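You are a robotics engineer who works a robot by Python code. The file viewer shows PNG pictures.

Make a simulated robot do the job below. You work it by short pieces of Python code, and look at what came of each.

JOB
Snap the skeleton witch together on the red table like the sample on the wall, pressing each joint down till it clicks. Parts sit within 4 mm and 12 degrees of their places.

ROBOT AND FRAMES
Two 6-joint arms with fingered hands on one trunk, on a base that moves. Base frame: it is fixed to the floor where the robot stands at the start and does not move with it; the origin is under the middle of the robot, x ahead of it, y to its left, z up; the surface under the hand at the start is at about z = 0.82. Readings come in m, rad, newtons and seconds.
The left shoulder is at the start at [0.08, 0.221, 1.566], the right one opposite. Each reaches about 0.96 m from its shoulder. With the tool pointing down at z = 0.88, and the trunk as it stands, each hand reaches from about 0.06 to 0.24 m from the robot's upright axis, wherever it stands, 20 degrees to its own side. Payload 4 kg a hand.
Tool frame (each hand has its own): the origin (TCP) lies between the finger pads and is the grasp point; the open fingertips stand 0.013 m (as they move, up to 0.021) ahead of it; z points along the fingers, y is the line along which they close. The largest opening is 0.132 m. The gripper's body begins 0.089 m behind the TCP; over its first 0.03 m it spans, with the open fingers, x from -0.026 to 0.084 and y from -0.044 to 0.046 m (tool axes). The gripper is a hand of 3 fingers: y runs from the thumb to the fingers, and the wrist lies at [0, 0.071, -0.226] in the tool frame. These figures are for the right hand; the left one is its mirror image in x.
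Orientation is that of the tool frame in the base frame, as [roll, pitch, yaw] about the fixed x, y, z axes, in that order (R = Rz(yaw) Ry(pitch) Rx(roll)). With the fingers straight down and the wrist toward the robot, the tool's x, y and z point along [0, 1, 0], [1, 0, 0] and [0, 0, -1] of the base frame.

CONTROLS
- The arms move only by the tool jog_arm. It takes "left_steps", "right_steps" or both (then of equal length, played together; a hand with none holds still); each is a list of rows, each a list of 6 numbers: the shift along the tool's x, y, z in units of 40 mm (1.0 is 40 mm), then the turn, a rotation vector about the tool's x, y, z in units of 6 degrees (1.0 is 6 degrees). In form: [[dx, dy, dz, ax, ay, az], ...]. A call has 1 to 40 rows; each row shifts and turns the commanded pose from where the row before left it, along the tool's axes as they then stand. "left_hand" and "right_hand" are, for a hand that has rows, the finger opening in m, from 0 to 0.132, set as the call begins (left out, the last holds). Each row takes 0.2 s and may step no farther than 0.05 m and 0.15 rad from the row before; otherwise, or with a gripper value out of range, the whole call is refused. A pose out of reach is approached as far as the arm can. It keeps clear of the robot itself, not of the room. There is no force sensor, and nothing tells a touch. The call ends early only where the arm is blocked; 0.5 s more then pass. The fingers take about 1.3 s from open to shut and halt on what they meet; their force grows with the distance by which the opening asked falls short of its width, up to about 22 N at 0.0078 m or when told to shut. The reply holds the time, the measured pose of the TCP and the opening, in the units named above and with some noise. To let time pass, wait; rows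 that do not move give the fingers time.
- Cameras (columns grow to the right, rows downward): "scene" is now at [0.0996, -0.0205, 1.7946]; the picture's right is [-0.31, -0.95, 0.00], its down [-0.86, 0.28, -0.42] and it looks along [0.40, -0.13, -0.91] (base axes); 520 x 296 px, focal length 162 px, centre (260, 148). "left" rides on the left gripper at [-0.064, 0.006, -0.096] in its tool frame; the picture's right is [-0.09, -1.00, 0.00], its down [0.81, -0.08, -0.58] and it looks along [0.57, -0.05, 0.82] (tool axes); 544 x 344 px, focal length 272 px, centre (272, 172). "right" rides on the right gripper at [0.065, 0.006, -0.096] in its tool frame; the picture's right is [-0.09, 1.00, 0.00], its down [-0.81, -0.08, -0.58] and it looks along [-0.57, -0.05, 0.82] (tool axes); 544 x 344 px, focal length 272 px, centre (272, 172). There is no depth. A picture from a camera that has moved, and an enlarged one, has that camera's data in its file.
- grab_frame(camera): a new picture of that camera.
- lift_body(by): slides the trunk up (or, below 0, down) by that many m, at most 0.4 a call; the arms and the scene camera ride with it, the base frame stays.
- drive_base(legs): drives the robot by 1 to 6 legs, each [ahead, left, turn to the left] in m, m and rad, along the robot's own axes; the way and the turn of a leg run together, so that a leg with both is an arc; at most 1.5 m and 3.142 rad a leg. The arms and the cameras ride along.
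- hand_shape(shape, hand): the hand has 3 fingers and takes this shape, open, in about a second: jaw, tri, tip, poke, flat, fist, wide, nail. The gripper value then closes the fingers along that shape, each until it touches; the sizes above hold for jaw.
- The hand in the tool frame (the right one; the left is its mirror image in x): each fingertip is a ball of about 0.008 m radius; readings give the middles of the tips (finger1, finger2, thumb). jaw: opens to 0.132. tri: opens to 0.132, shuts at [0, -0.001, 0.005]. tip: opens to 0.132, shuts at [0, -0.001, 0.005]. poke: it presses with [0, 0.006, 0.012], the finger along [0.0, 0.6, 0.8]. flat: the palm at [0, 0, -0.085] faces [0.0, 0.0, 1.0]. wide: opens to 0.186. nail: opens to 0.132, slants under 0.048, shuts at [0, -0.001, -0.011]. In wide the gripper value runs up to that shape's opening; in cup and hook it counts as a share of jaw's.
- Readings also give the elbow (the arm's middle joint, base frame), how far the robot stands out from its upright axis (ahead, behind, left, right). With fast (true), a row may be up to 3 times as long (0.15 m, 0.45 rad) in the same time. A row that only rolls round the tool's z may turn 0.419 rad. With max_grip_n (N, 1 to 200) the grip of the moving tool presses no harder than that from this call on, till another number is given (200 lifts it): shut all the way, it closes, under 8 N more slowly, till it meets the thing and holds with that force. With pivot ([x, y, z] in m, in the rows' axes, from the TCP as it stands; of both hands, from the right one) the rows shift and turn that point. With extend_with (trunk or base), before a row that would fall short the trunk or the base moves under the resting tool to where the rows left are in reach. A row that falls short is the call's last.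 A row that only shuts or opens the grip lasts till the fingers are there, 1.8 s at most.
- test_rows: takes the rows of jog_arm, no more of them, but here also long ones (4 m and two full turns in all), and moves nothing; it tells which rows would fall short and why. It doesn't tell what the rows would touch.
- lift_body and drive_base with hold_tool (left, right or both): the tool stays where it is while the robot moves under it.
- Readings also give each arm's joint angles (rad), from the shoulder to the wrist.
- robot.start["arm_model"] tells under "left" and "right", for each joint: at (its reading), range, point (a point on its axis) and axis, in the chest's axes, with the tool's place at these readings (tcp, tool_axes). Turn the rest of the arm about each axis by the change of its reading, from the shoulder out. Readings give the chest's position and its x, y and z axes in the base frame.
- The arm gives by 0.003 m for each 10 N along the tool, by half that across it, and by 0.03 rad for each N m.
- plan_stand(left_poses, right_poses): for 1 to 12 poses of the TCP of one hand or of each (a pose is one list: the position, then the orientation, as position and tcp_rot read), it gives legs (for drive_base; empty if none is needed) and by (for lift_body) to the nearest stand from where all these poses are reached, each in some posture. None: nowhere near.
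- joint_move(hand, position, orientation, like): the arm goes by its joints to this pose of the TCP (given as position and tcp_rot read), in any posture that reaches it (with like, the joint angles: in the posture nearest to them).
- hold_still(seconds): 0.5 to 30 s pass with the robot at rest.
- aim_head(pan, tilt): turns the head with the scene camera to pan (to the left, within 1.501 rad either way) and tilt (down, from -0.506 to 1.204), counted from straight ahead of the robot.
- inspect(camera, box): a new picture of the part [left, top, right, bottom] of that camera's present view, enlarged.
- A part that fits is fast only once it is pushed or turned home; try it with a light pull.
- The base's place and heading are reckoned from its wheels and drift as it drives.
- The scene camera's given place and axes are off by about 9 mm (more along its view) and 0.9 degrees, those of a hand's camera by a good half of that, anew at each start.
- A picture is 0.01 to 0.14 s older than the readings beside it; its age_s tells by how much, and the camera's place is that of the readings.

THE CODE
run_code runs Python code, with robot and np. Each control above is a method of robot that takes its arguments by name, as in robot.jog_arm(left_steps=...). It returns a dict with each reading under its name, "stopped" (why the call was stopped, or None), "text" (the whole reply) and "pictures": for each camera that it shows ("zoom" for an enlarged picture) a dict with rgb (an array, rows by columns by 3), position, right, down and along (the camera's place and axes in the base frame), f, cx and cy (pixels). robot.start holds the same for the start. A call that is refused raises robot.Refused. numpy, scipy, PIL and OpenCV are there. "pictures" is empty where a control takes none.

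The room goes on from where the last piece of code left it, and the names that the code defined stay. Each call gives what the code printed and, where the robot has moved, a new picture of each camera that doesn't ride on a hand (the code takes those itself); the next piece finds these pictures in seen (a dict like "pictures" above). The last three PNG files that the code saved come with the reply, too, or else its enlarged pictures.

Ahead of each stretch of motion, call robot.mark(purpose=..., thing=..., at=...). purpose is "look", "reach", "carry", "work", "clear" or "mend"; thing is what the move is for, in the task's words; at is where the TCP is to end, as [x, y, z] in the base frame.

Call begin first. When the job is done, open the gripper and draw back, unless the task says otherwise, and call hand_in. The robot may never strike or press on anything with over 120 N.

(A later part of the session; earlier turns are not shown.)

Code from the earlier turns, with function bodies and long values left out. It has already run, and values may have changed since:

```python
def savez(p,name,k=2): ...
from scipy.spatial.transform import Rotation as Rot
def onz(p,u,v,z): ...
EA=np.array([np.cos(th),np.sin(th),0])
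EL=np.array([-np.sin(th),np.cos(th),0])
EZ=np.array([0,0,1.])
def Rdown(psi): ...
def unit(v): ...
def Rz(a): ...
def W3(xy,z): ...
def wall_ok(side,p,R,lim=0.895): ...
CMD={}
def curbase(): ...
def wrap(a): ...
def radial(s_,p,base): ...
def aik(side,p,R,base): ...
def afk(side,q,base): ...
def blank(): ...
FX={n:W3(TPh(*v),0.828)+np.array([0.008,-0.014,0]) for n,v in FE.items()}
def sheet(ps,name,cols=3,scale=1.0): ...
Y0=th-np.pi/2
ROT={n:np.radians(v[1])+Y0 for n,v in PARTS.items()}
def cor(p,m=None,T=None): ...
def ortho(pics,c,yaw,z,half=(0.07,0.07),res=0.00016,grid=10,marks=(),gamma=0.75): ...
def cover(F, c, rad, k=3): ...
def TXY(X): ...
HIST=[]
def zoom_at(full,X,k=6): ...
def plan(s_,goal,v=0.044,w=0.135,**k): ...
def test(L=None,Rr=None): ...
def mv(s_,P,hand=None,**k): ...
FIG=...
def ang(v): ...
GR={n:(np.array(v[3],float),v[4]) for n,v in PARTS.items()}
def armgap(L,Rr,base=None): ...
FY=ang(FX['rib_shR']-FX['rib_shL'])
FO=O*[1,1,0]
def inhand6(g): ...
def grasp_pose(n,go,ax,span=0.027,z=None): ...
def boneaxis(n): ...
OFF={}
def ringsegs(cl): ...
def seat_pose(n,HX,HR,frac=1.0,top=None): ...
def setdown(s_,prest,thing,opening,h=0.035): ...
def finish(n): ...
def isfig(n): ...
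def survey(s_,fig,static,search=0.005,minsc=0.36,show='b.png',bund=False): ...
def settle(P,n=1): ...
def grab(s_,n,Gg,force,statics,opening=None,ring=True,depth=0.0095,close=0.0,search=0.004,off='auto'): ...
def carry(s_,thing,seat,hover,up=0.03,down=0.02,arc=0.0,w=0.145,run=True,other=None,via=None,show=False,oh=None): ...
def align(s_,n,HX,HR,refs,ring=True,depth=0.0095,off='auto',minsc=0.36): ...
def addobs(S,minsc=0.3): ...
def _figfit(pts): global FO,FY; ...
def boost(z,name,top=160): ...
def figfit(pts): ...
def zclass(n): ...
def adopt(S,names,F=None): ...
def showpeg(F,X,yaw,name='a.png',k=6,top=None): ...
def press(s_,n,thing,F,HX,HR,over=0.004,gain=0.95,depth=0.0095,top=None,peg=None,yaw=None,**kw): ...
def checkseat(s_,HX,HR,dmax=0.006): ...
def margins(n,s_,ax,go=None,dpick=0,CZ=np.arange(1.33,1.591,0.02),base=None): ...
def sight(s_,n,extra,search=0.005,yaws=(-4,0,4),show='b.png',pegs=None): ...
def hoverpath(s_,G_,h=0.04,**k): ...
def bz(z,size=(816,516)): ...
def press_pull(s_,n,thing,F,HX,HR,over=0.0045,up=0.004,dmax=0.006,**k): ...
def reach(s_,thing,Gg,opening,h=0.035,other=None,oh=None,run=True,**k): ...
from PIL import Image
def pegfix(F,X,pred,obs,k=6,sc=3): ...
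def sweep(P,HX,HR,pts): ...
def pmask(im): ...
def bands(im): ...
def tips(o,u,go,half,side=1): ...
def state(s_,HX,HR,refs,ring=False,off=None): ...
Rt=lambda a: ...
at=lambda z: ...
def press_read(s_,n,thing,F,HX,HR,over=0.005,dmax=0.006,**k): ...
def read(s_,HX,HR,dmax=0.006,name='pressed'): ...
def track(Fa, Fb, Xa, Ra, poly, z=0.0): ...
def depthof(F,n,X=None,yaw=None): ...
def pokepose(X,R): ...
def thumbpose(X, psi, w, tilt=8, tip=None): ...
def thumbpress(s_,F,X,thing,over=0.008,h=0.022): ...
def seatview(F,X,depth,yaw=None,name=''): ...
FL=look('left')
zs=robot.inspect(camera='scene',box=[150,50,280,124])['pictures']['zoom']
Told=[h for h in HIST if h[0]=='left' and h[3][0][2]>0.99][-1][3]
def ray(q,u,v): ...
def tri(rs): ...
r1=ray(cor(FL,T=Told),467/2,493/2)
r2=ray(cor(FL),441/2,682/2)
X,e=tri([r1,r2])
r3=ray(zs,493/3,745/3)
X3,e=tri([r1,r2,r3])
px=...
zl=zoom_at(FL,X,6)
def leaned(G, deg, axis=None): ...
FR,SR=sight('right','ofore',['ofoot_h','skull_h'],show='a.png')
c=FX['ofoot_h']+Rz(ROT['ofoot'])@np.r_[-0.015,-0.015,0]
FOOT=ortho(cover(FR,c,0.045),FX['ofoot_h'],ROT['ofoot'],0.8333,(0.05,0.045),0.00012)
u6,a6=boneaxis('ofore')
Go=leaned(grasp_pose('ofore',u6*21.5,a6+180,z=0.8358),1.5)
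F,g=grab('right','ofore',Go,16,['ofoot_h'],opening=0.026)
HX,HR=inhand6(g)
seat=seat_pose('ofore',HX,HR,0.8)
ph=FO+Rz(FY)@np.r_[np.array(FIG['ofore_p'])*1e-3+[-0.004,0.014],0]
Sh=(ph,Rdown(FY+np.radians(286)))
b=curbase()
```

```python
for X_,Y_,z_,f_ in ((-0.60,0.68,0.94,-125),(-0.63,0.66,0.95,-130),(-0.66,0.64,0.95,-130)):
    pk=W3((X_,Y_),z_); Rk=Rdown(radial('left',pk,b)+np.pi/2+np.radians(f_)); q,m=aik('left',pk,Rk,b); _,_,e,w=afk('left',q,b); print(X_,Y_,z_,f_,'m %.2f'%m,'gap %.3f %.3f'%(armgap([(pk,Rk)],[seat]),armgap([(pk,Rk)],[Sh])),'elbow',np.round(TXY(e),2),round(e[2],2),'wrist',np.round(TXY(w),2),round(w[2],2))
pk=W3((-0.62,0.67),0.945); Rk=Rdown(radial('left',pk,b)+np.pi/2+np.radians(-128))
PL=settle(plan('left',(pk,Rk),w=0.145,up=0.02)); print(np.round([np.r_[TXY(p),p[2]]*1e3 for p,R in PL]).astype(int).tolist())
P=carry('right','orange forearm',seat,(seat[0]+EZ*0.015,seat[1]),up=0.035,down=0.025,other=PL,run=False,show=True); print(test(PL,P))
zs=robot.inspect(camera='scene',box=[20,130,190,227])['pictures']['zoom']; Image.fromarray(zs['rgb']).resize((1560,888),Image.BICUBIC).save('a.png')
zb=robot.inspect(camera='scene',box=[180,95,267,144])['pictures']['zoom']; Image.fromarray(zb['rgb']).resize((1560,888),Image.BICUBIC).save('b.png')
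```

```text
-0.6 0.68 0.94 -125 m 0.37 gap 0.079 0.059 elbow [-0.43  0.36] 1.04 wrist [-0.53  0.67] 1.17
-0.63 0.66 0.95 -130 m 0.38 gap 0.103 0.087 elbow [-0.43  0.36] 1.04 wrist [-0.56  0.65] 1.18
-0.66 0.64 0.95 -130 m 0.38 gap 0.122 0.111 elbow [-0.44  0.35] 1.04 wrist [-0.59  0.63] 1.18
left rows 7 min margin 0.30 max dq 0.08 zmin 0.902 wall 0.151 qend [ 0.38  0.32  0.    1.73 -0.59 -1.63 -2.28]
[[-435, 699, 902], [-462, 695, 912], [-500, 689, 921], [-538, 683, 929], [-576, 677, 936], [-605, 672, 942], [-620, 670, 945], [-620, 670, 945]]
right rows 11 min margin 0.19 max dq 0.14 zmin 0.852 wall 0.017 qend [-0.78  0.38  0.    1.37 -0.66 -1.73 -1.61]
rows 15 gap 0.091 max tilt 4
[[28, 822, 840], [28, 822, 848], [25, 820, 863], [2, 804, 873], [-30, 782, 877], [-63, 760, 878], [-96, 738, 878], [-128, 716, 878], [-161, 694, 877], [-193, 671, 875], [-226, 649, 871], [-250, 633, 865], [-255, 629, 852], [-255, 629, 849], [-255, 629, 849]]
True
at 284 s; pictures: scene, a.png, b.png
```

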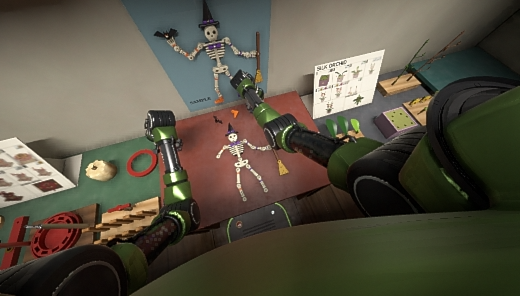

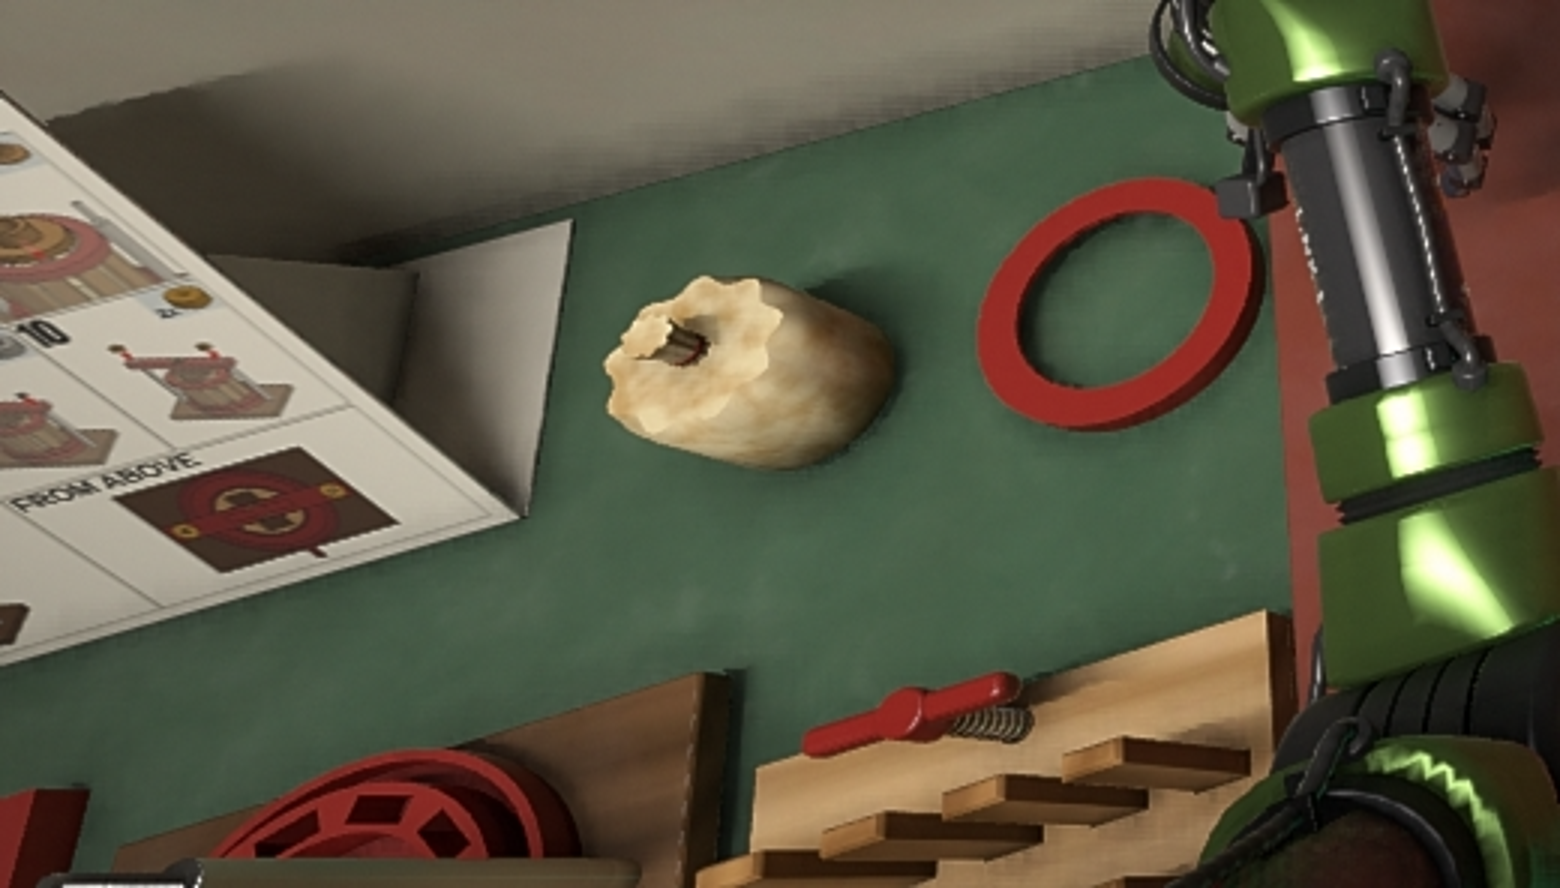

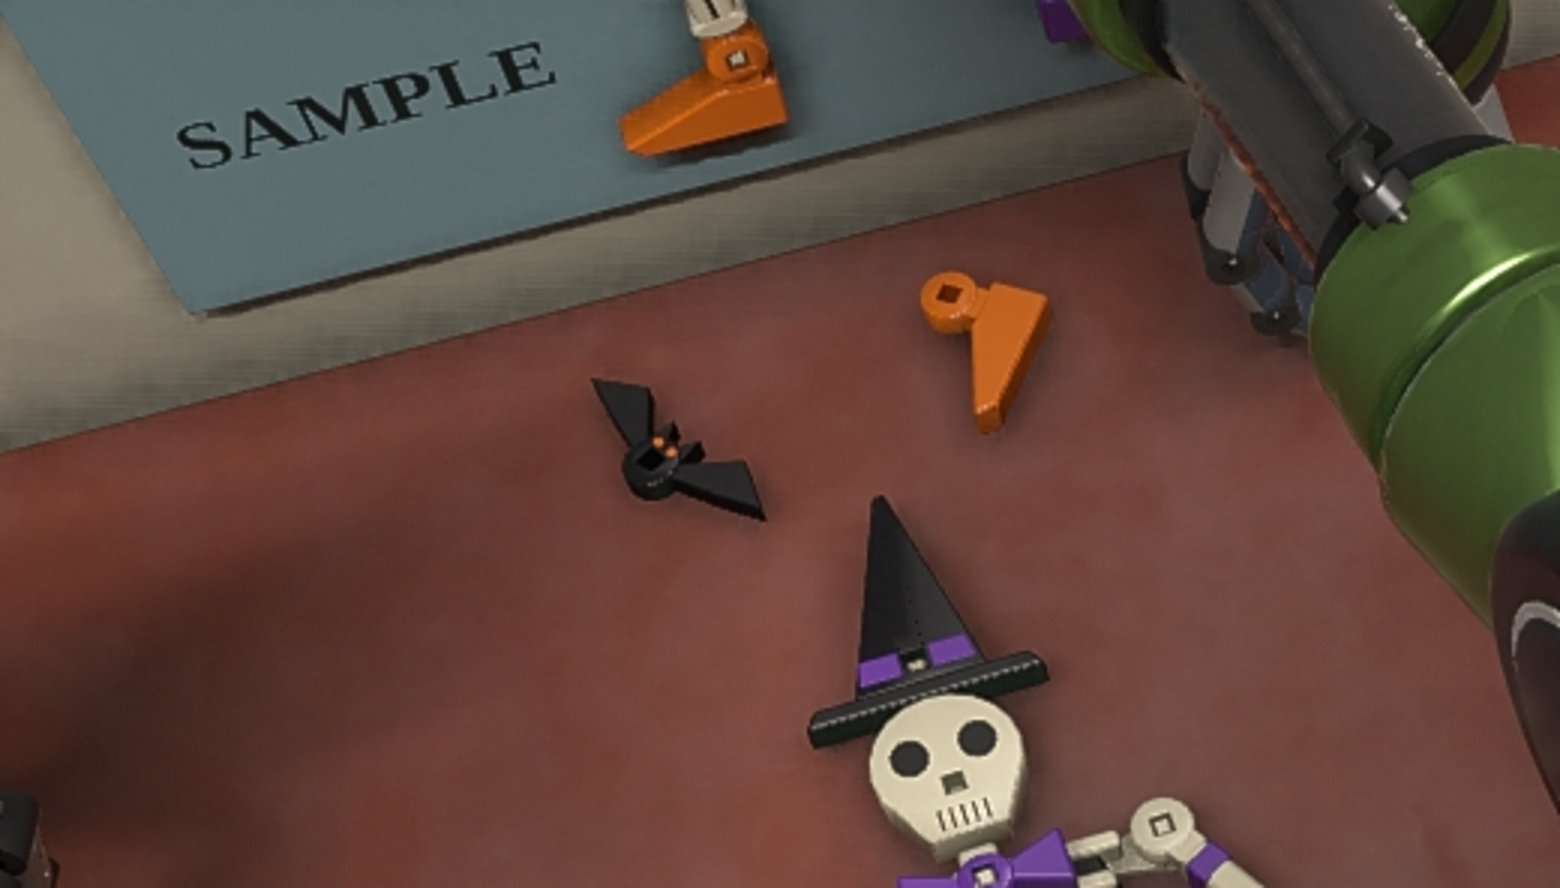

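```python
blank()
```

```text
at 284 s; pictures: _.png
```

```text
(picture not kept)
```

```python
print(np.round(HX*1e3,1), np.round(TXY(seat[0])*1e3,1), len(PL))
r=carry('right','orange forearm',seat,(seat[0]+EZ*0.015,seat[1]),up=0.035,down=0.025,other=PL)
print(type(r), r.get('stopped') if isinstance(r,dict) else None)
F,HX,HR=align('right','ofore',HX,HR,['oupper_h','skull_h','bow_h','oupper_p'])
z=showpeg(F,FX['oupper_p'],FY,'b.png')
```

```text
[23.  -0.8 -0.3] [-255.2  629.3] 8
right rows 11 min margin 0.19 max dq 0.14 zmin 0.852 wall 0.017 qend [-0.78  0.38  0.    1.37 -0.66 -1.73 -1.61]
rows 15 gap 0.091 max tilt 4
left t 288.3 pos [0.8126 0.4199 0.9395] err mm [ 1.6  0.8 -5.5] rot deg [-0.01 -0.25 -0.09] open 0.0398 cz 1.3877
right t 288.3 pos [0.6756 0.078  0.8473] err mm [ 1.  -0.4 -1.5] rot deg [-0.02 -0.2   0.09] open 0.0092 cz 1.3877
<class 'dict'> None
right fused-cmd mm [ 0.2 -0.6 -1.5] deg [-0.06 -0.1   0.06]
oupper_h sc 0.60 d mm [-1.29  0.55  0.  ] yaw 1.8
oupper_p sc 0.19 d mm [3.43 1.21 0.  ] yaw 0.7
locate: corr mm [ 1.16 -0.47  0.23] mrad [-0.03 -0.01  0.04] res {'oupper_h': np.float64(0.1)} vs cmd [ 1.34 -1.04 -1.3 ]
sc 1.19 top(tool) [22.8  -0.41 -0.22] bottom(tool) [23.04 -1.18  9.25] lean toward tool x,y deg [-1.4  4.6] world z 0.847 yaw 0.8
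peg-bottom [-1.56  0.85 -5.25] tilt [-0.9  1.4] yaw err -0.06
at 288 s; pictures: scene, l.png, a.png, b.png
```

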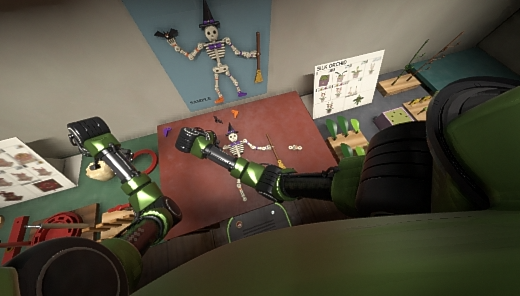

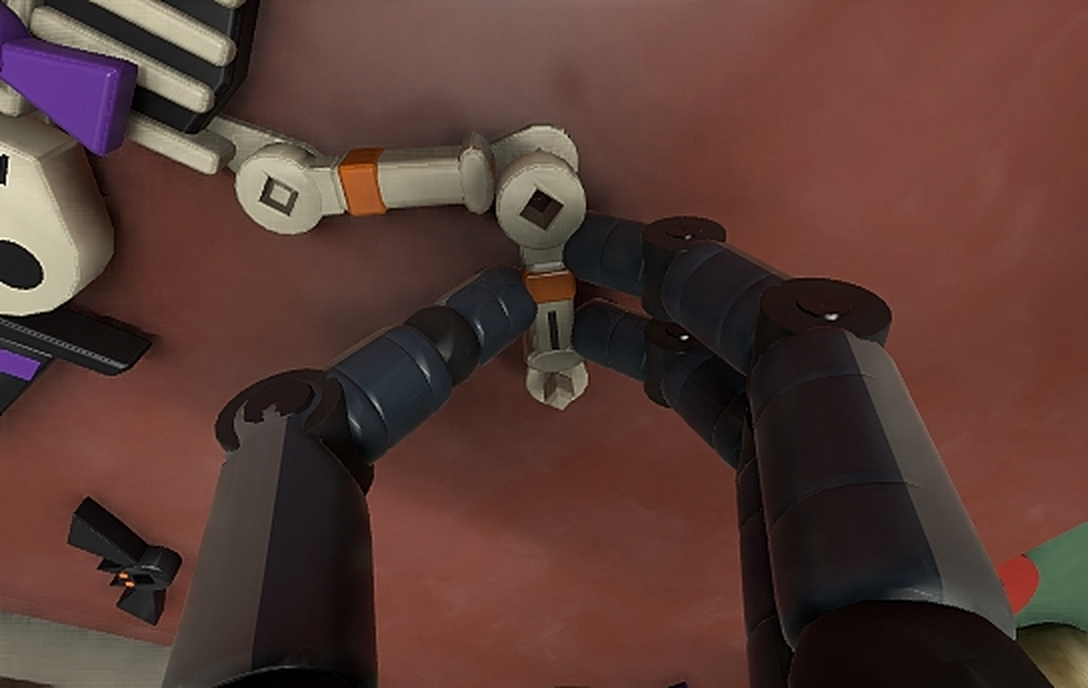

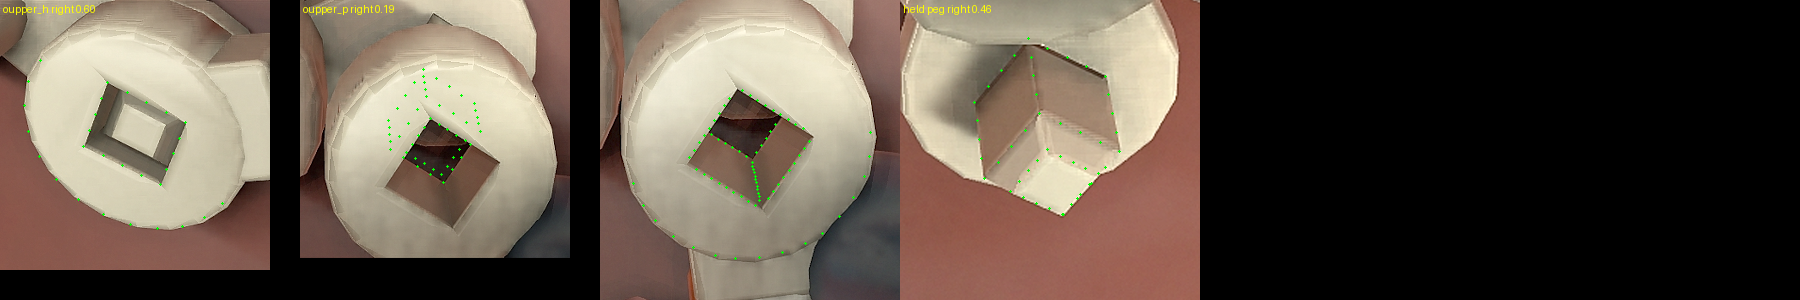

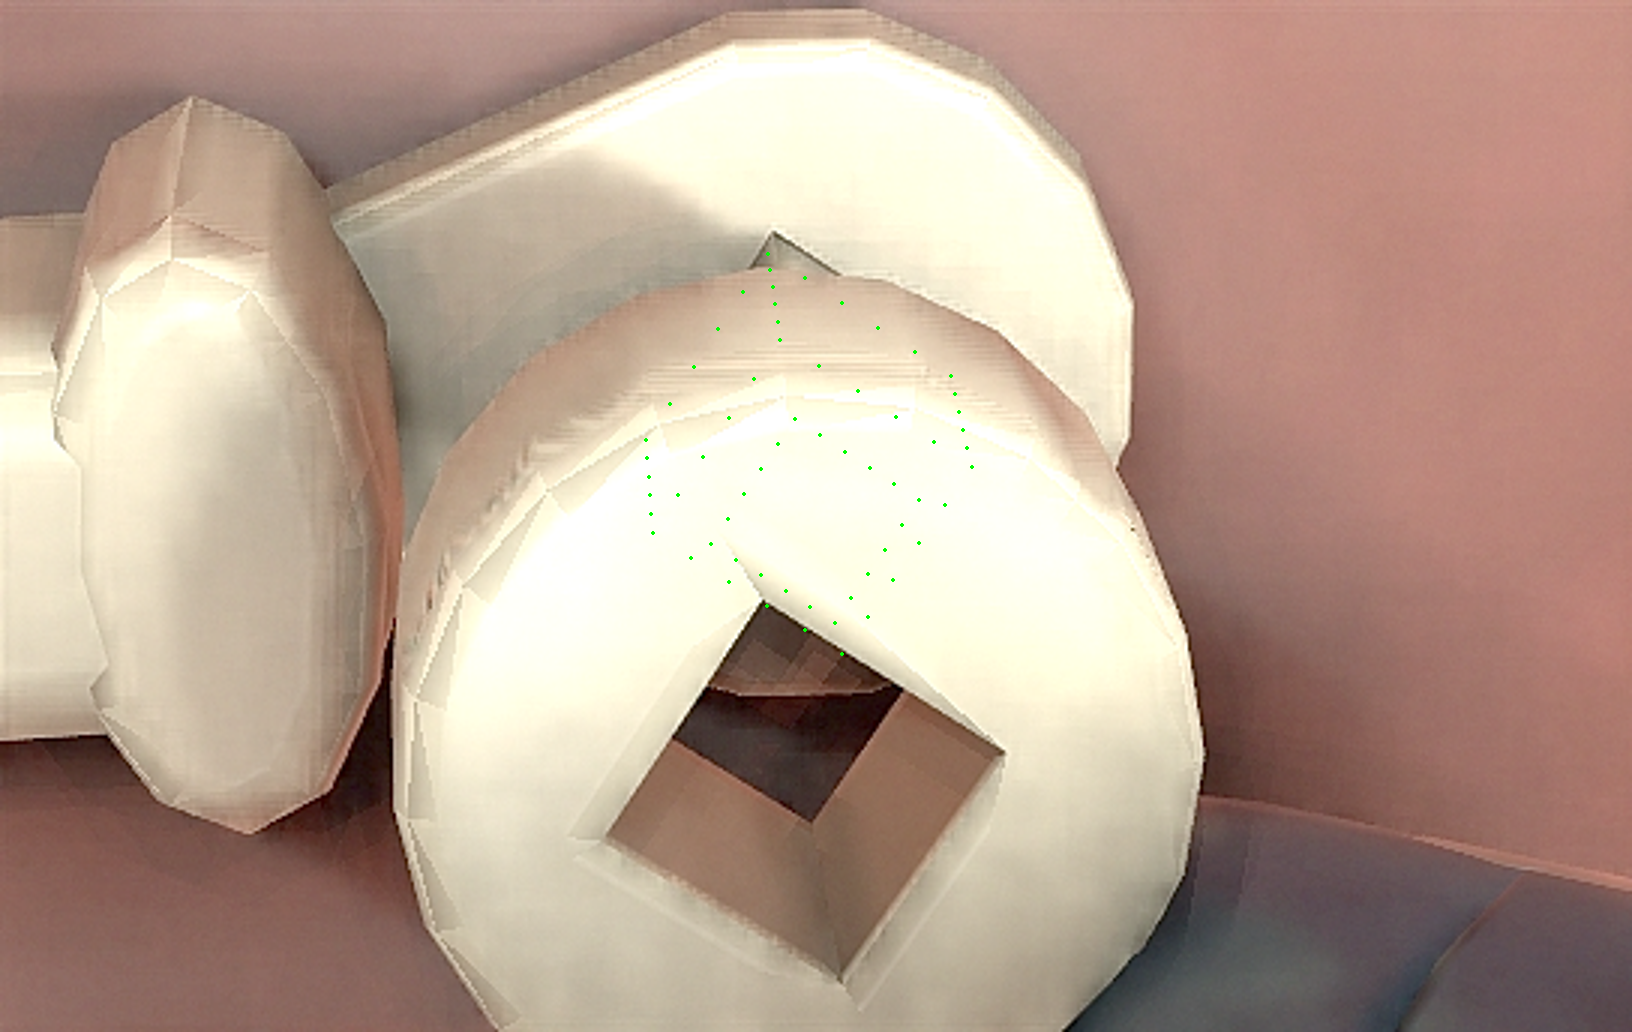

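```python
Xp=pegfix(F,FX['oupper_p'],(768,254),(773,233))
p,R=F['T']; top=p+R@HX; bot=top-(R@HR)[:,2]*0.0095
print(np.round((Xp-bot)*1e3,2), np.round(Rz(FY).T@(Xp-FX['oupper_h'])*1e3,2), OFF['oupper']*1e3)
blank()
```

```text
peg shift mm [-0.52 -0.05  0.  ] (344, 544, 3)
[-2.07  0.81 -5.25] [-47.54 -35.71  -1.14] [-47.72243423 -35.22133919  -1.14480676]
at 288 s; pictures: _.png
```

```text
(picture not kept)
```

```python
Xq=0.6*Xp+0.4*FX['oupper_p']
F1,z1,x=press_read('right','ofore','orange forearm',F,HX,HR,over=0.005,peg=Xq)
```

```text
to seat mm 13.61 gap 5.25 shift [-1.77  0.78 -0.  ] yaw 0.0
right t 289.7 pos [0.6736 0.0788 0.8357] err mm [ 0.8 -0.4  5.5] rot deg [-0.12 -0.38 -0.03] open 0.0096 cz 1.3884
right fused-cmd mm [ 0.8 -0.9  4.4] deg [-0.2  -0.34  0.02]
seat: peg top 0.90 mm under the rim, side -0.07 mm, sc 0.38, hole sc 0.81
TCP z 0.8347 [[0.0122, 0.0104, 0.0053], [-0.0116, 0.011, 0.0038], [0.0008, -0.0116, 0.0027]]
at 290 s; pictures: scene, a.png
```

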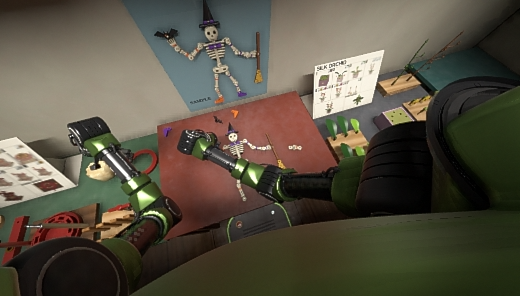

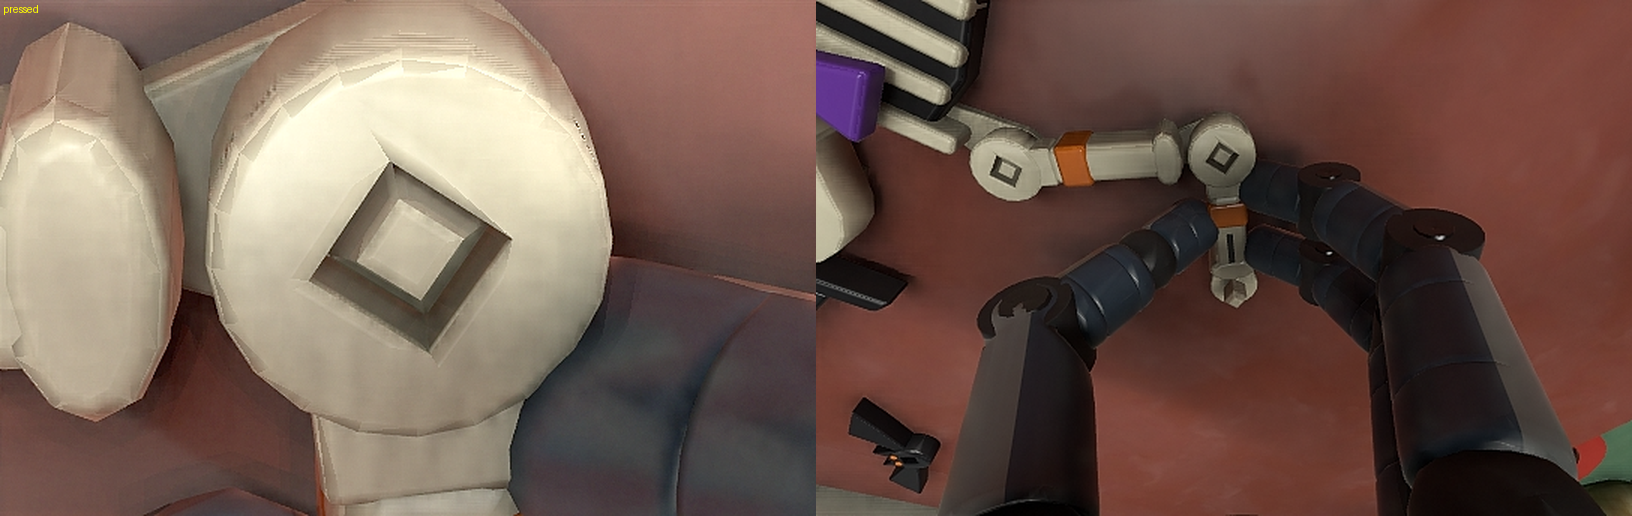

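```python
c=CMD['right']; over=0.0055; h=over+0.0035
mv('right',[(c[0]+EZ*x,c[1]) for x in (over*0.8,h*0.85,h,h)])
F2,z2,x2=read('right',HX,HR,name='pulled'); prest=c[0]+EZ*(over-0.0003)
```

```text
right t 290.8 pos [0.6742 0.0784 0.8367] err mm [ 1.4 -0.8 -2.5] rot deg [ 0.01 -0.12  0.09] open 0.0093 cz 1.388
right fused-cmd mm [ 0.9 -0.6 -2.7] deg [-0.04 -0.09  0.09]
seat: peg top 1.09 mm under the rim, side -0.18 mm, sc 0.39, hole sc 0.79
TCP z 0.8365 [[0.0122, 0.0104, 0.0053], [-0.0116, 0.011, 0.0038], [0.0008, -0.0116, 0.0027]]
at 291 s; pictures: scene, a.png
```

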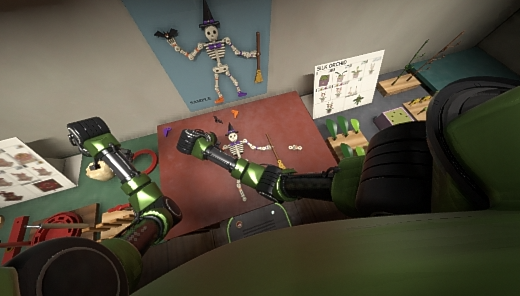

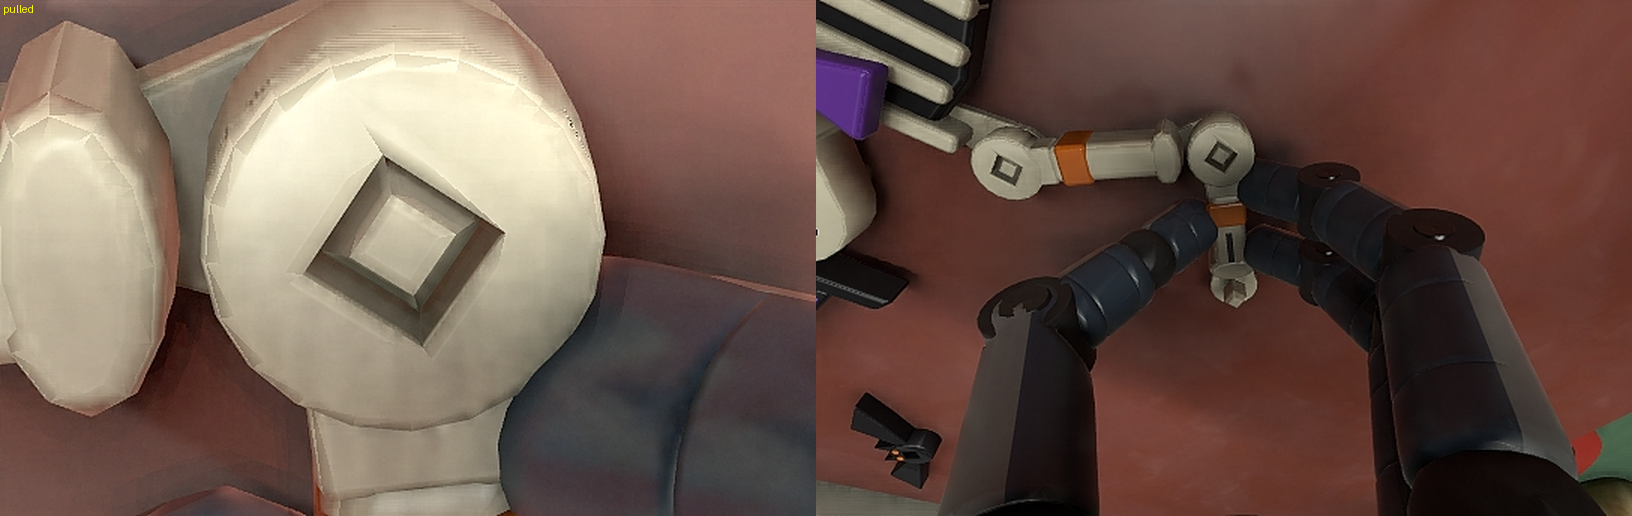

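```python
setdown('right',prest+EZ*0.002,'orange forearm',0.034,h=0.035)
finish('ofore')
F,S=survey('right',['ofore_h','ofore_p','oupper_h','skull_h','bow_h'],[],bund=False)
savez(F,'l.png')
print({k:np.round(np.r_[TXY(FX[k]),FX[k][2]]*1e3,1) for k in ['ofore_h','ofore_p','ohand_h','ohand_p','bat_h','ofoot_h','pfoot_h']}, np.degrees(wrap(FY-Y0)))
```

```text
right t 291.5 pos [0.6736 0.078  0.8362] err mm [ 0.8 -1.2 -1.2] rot deg [ 0.01 -0.12  0.09] open 0.0093 cz 1.3881
right t 293.7 pos [0.6739 0.0794 0.8708] err mm [ 1.1  0.2 -1.6] rot deg [ 0.01 -0.12  0.09] open 0.0335 cz 1.3881
figure at [-138.6  649. ] yaw 0.87 {'rib_shL': [0.0, 0.0], 'rib_neck': [0.0, 0.0]}
right fused-cmd mm [ 1.1 -0.  -1.5] deg [-0.05 -0.1   0.08]
ofore_h sc 0.61 d mm [0.32 0.24 0.  ] yaw 1.0
ofore_p sc 0.38 d mm [0.27 0.07 0.  ] yaw 2.7
oupper_h sc 0.61 d mm [0.47 0.44 0.  ] yaw 1.4
skull_h sc 0.64 d mm [0.72 0.74 0.  ] yaw 0.8
bow_h sc 0.55 d mm [0.88 0.28 0.  ] yaw 0.9
figure at [-139.1  649.7] yaw 1.09 {'ofore_h': [-0.03, -0.02], 'ofore_p': [0.02, -0.38], 'oupper_h': [-0.08, 0.09], 'skull_h': [-0.05, 0.32], 'bow_h': [0.14, -0.0]}
{'ofore_h': array([-240.1,  612.5,  833.4]), 'ofore_p': array([-276. ,  654.6,  832.3]), 'ohand_h': array([174. , 518.1, 833.4]), 'ohand_p': array([131.5, 540.1, 832.3]), 'bat_h': array([-200.2,  827.3,  835. ]), 'ofoot_h': array([-95.9, 859.5, 833.4]), 'pfoot_h': array([-461.7,  855.9,  833.4])} 1.0862186246500904
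at 294 s; pictures: scene, b.png, l.png
```

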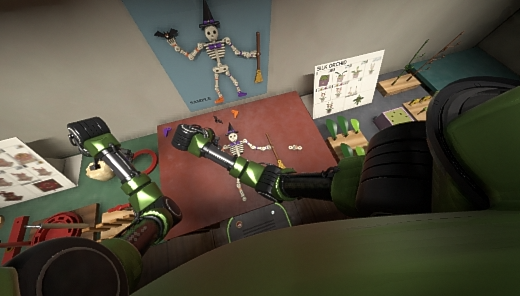

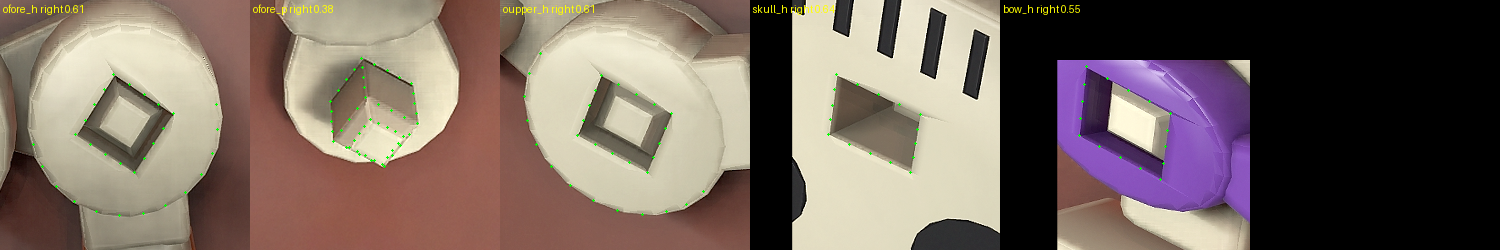

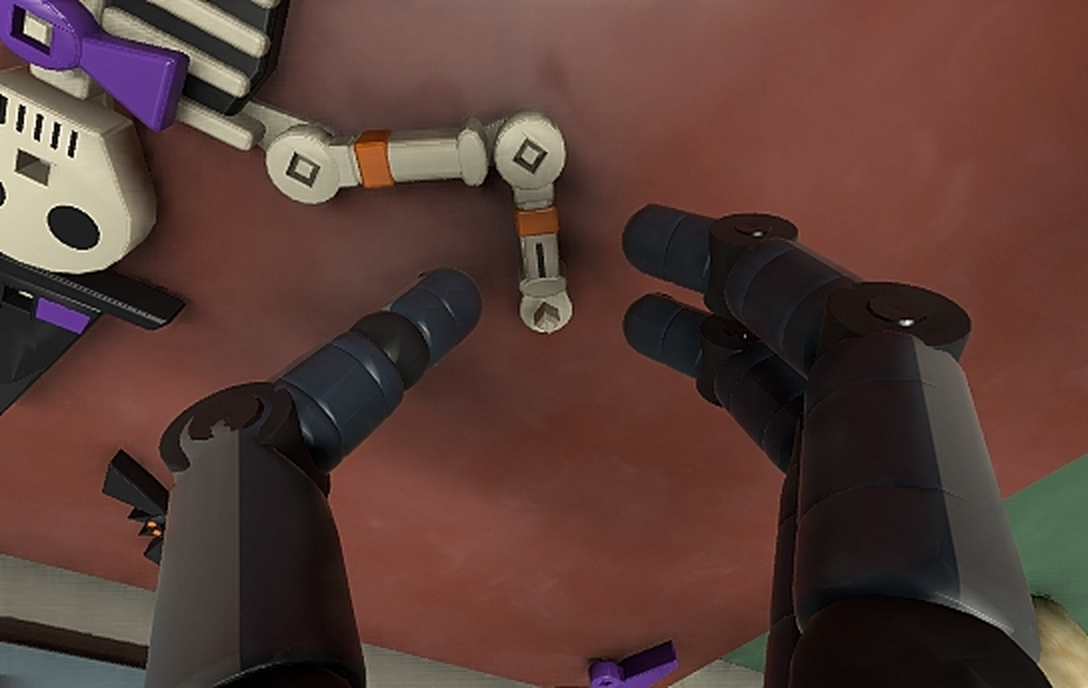

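```python
print(GR['ohand'],GR['phand'],FIG['ohand_p'],FIG['ofore_p'],np.degrees(wrap(ROT['ohand']-Y0)),OFF.get('ohand'),OFF['phand']*1e3)
u=np.array([-13.0,46.1]); u/=np.linalg.norm(u)
for ax in (281,286,291): margins('ohand','right',ax,go=u*14,CZ=np.arange(1.36,1.441,0.01))
blank()
```

```text
(array([-4.35131208, 15.39695045]), np.float64(105.78075330951539)) (array([15.97788527, -0.84094133]), np.float64(-3.0127875041833403)) (-150, 54) (np.float64(-136.73927042607883), np.float64(7.489033887903538)) 46.98656134303749 None [48.15969889 -3.22597359 -1.14771904]
ohand right 281 phi 164 -> 64 wall 0.330
     0.20  0.21  0.22  0.22  0.23  0.24  0.25  0.26  0.27
     0.05  0.07  0.10  0.13  0.16  0.19  0.22  0.17  0.12
ohand right 286 phi 169 -> 69 wall 0.330
     0.09  0.10  0.10  0.11  0.11  0.12  0.12  0.13  0.14
     0.09  0.11  0.13  0.16  0.19  0.22  0.25  0.21  0.16
ohand right 291 phi 174 -> 74 wall 0.330
    -0.02 -0.02 -0.02 -0.01 -0.01 -0.01 -0.01 -0.00  0.00
     0.12  0.15  0.17  0.20  0.22  0.25  0.28  0.26  0.21
at 294 s; pictures: _.png
```

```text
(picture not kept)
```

```python
Gg=grasp_pose('ohand',u*14,287,0.036,z=0.8356)
P=reach('right','orange hand',Gg,0.036,h=0.035,run=False,up=0.012,down=0.012)
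print(np.round([np.r_[TXY(p),p[2]]*1e3 for p,R in P]).astype(int).tolist(), test(None,P))
blank()
```

```text
right rows 13 min margin 0.05 max dq 0.19 zmin 0.871 wall 0.224 qend [ 0.25 -0.3   0.    2.21 -0.13 -1.26 -2.95]
gap 0.100 lean 0.0 max tilt 3
[[-243, 624, 879], [-213, 617, 881], [-173, 607, 882], [-133, 597, 883], [-93, 587, 883], [-52, 577, 883], [-12, 567, 883], [28, 558, 882], [68, 548, 881], [108, 538, 880], [148, 528, 878], [162, 525, 872], [162, 525, 871], [162, 525, 871]] True
at 294 s; pictures: scene, _.png
```

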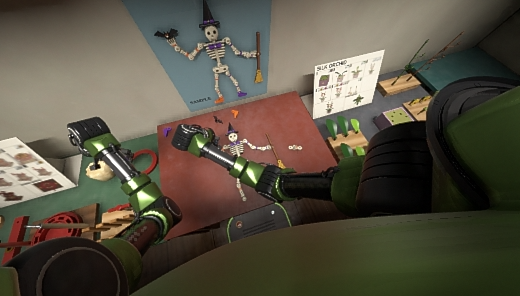

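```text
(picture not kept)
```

```python
r=reach('right','orange hand',Gg,0.036,h=0.035,up=0.012,down=0.012)
F,S=sight('right','ohand',['phand_h','broom_h','brush_h','pfore_h'],show='b.png')
savez(F,'l.png')
uu=unit(OFF['ohand'][:2]); print(np.degrees(np.arctan2(uu[1],uu[0])))
c=FX['ohand_h']+Rz(ROT['ohand'])@np.r_[uu*0.02,0]
o=ortho(cover(F,c,0.045),FX['ohand_h'],ROT['ohand']+ang(np.r_[uu,0]),0.830,half=(0.065,0.04),res=0.0001,marks=tips((0,0),np.array([1.,0]),14,9,side=1))
Image.fromarray(o['rgb']).save('a.png')
```

```text
right rows 13 min margin 0.05 max dq 0.19 zmin 0.871 wall 0.224 qend [ 0.25 -0.3   0.    2.21 -0.13 -1.26 -2.95]
gap 0.100 lean 0.0 max tilt 3
right t 297.3 pos [ 0.4635 -0.2967  0.869 ] err mm [ 1.  -1.2 -1.6] rot deg [ 0.   -0.35  0.03] open 0.0358 cz 1.3878
right fused-cmd mm [ 0.7 -1.1 -1.8] deg [-0.1  -0.31 -0.01]
ohand_h sc 0.61 d mm [ 0.03 -0.27  0.  ] yaw 46.8
ohand_p sc 0.41 d mm [-0.27 -0.51  0.  ] yaw 46.6
phand_h sc 0.57 d mm [-0.47 -1.61  0.  ] yaw 1.5
broom_h sc 0.66 d mm [ 0.26 -0.56  0.  ] yaw 1.3
brush_h sc 0.06 d mm [-2.21 -5.28  0.  ] yaw 2.2
pfore_h sc 0.54 d mm [-0.54 -1.86  0.  ] yaw 1.0
locate: corr mm [-0.22  0.1   0.76] mrad [ 0.38 -0.17  1.42] res {'ohand_h': np.float64(0.2), 'ohand_p': np.float64(1.2), 'phand_h': np.float64(1.0), 'broom_h': np.float64(3.8), 'pfore_h': np.float64(0.7)} vs cmd [ 0.45 -1.04 -1.08]
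squares yaw 46.68 offset by squares [-13.29  45.88] by sample [-13.3  46.5] angle diff 0.24
peg offset [-13.29  45.88  -1.14]
106.15709222416788
at 297 s; pictures: scene, b.png, l.png, a.png
```

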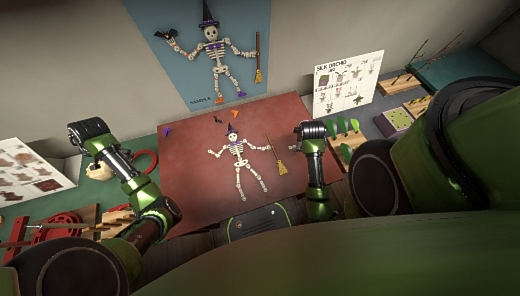

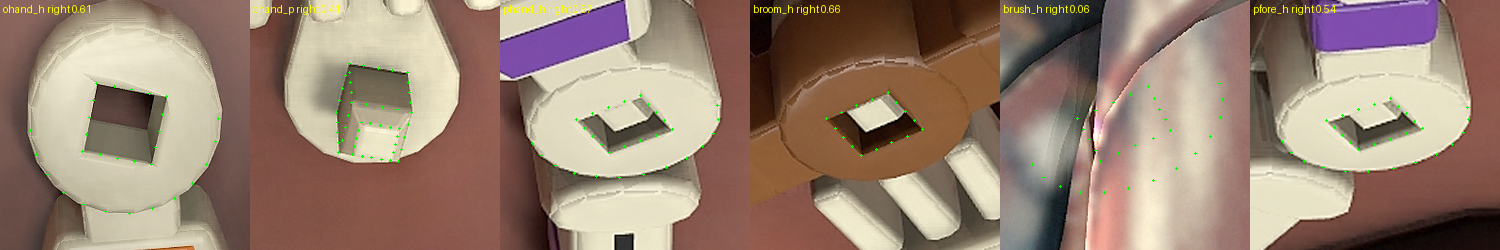

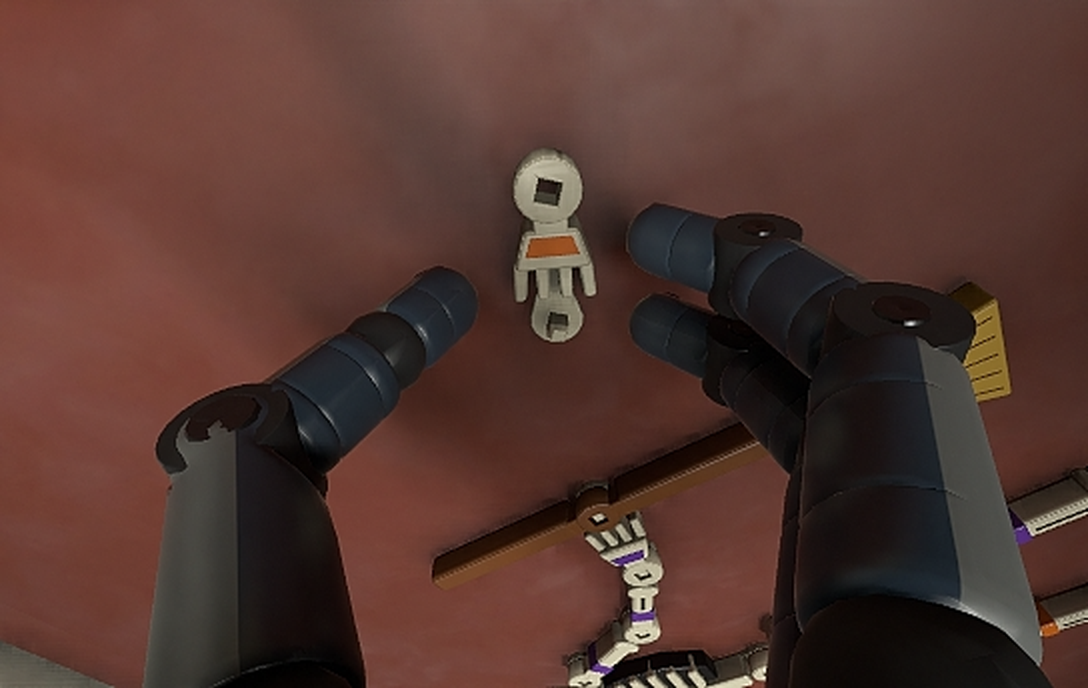

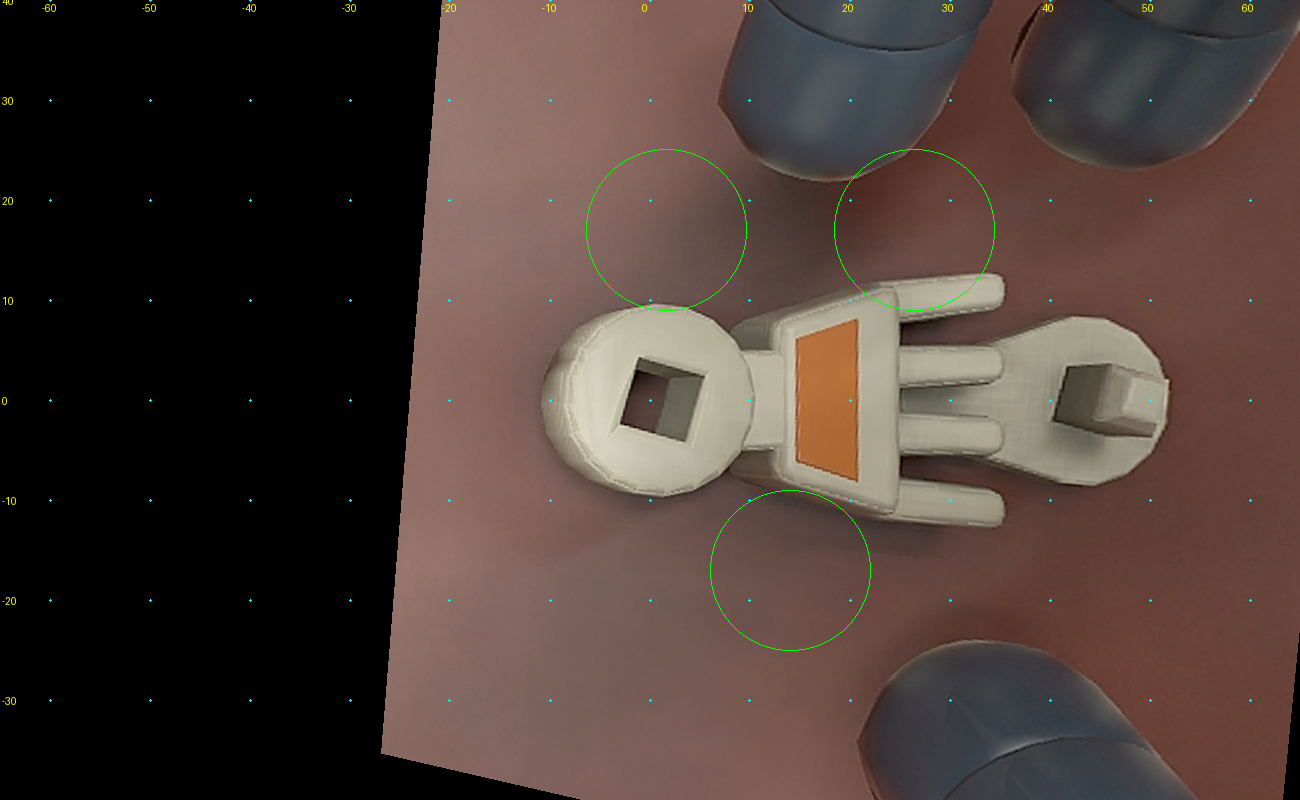

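```python
nn=np.array([-uu[1],uu[0]])
Gg=grasp_pose('ohand',uu*14+nn*0.6,288.5,0.036,z=0.8364)
print(aik('right',Gg[0],Gg[1],curbase())[1], np.round((Gg[0]-CMD['right'][0])*1e3,1))
F,g=grab('right','ohand',Gg,16,['phand_h','pfore_h'],opening=None)
HX,HR=inhand6(g); print(np.round(HX*1e3,2))
```

```text
0.042314010315505524 [ -0.9   1.5 -33.1]
right t 298.5 pos [ 0.4627 -0.2945  0.8366] err mm [0.6 0.5 0.2] rot deg [ 0.18  0.03 -0.19] open 0.0358 cz 1.3878
right t 299.9 pos [ 0.4624 -0.2947  0.8368] err mm [0.3 0.3 0.4] rot deg [ 0.14 -0.01 -0.19] open 0.018 cz 1.3878
[[0.0117, 0.0148, 0.0049], [-0.0128, 0.0165, 0.0051], [0.0001, -0.0148, 0.0034]]
right fused-cmd mm [ 0.2 -0.6  0.4] deg [ 0.11  0.05 -0.22]
phand_h sc 0.52 d mm [ 0.17 -0.67  0.  ] yaw 0.9
locate: corr mm [-0.32  0.42  0.12] mrad [ 0.03 -0.02  0.05] res {'phand_h': np.float64(0.1)} vs cmd [-0.15 -0.16  0.5 ]
TCP z 0.8369
sc 1.35 top(tool) [14.45  0.1   1.46] bottom(tool) [14.63 -0.8  10.91] lean toward tool x,y deg [-1.1  5.4] world z 0.8354 yaw 48.8
[14.45  0.1   1.46]
at 300 s; pictures: scene, l.png, a.png
```

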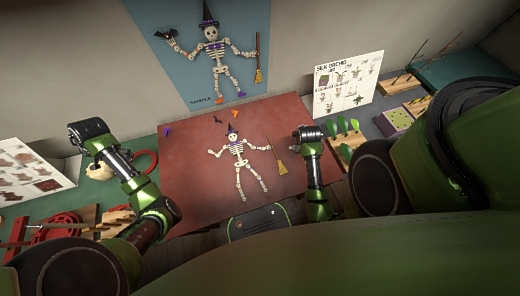

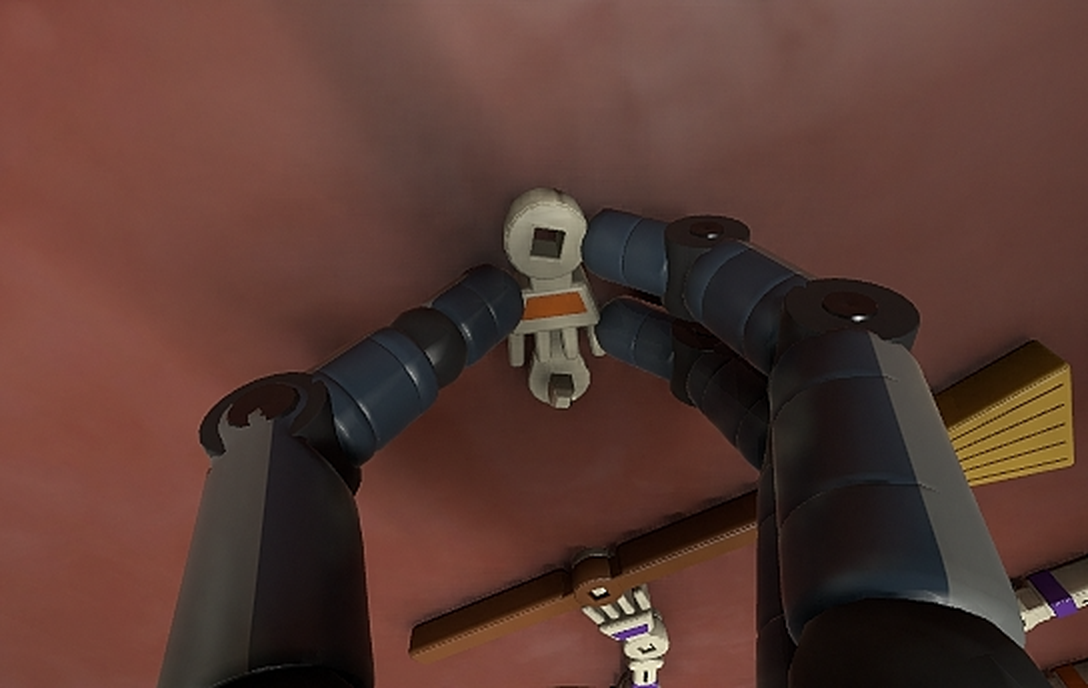

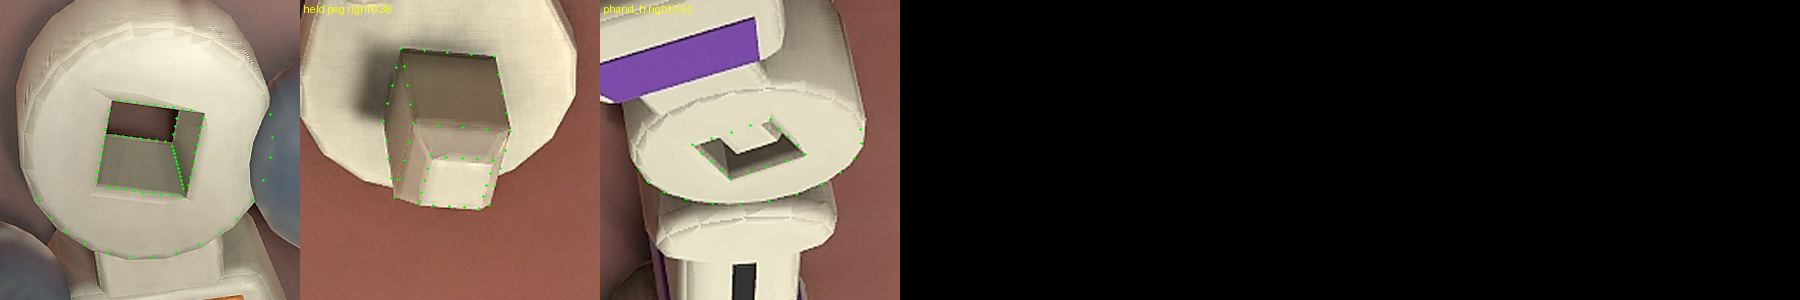

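```python
seat=seat_pose('ohand',HX,HR,0.7)
print(aik('right',seat[0],seat[1],curbase())[1],np.round(TXY(seat[0])*1e3,1))
r=carry('right','orange hand',seat,(seat[0]+EZ*0.016,seat[1]),up=0.035,down=0.025)
print(type(r))
F,HX,HR=align('right','ohand',HX,HR,['ofore_h','oupper_h','skull_h','bow_h','ofore_p'])
z=showpeg(F,FX['ofore_p'],FY,'b.png')
```

```text
0.19565159859182013 [-280.1  668.4]
right rows 15 min margin 0.05 max dq 0.20 zmin 0.852 wall 0.181 qend [-0.75  0.61  0.    1.01 -0.6  -1.86 -1.23]
rows 19 gap 0.085 max tilt 4
right t 304.5 pos [0.7204 0.0905 0.8507] err mm [ 1.5 -1.4 -0.4] rot deg [-0.01  0.35  0.19] open 0.018 cz 1.3884
<class 'dict'>
right fused-cmd mm [ 1.4 -0.9 -0.8] deg [-0.04  0.37  0.21]
oupper_h sc 0.67 d mm [-0.66 -0.29  0.  ] yaw 1.4
ofore_p sc 0.10 d mm [ 3.28 -0.57  0.  ] yaw 4.1
locate: corr mm [ 0.66  0.28 -0.02] mrad [ 0.01 -0.01  0.02] res {'oupper_h': np.float64(0.0)} vs cmd [ 2.08 -0.61 -0.82]
sc 1.29 top(tool) [14.15 -0.44  1.23] bottom(tool) [14.64 -1.36 10.67] lean toward tool x,y deg [-3.   5.6] world z 0.8489 yaw 2.7
peg-bottom [-1.96  1.52 -7.13] tilt [2.5 1.9] yaw err 1.62
at 305 s; pictures: scene, l.png, a.png, b.png
```

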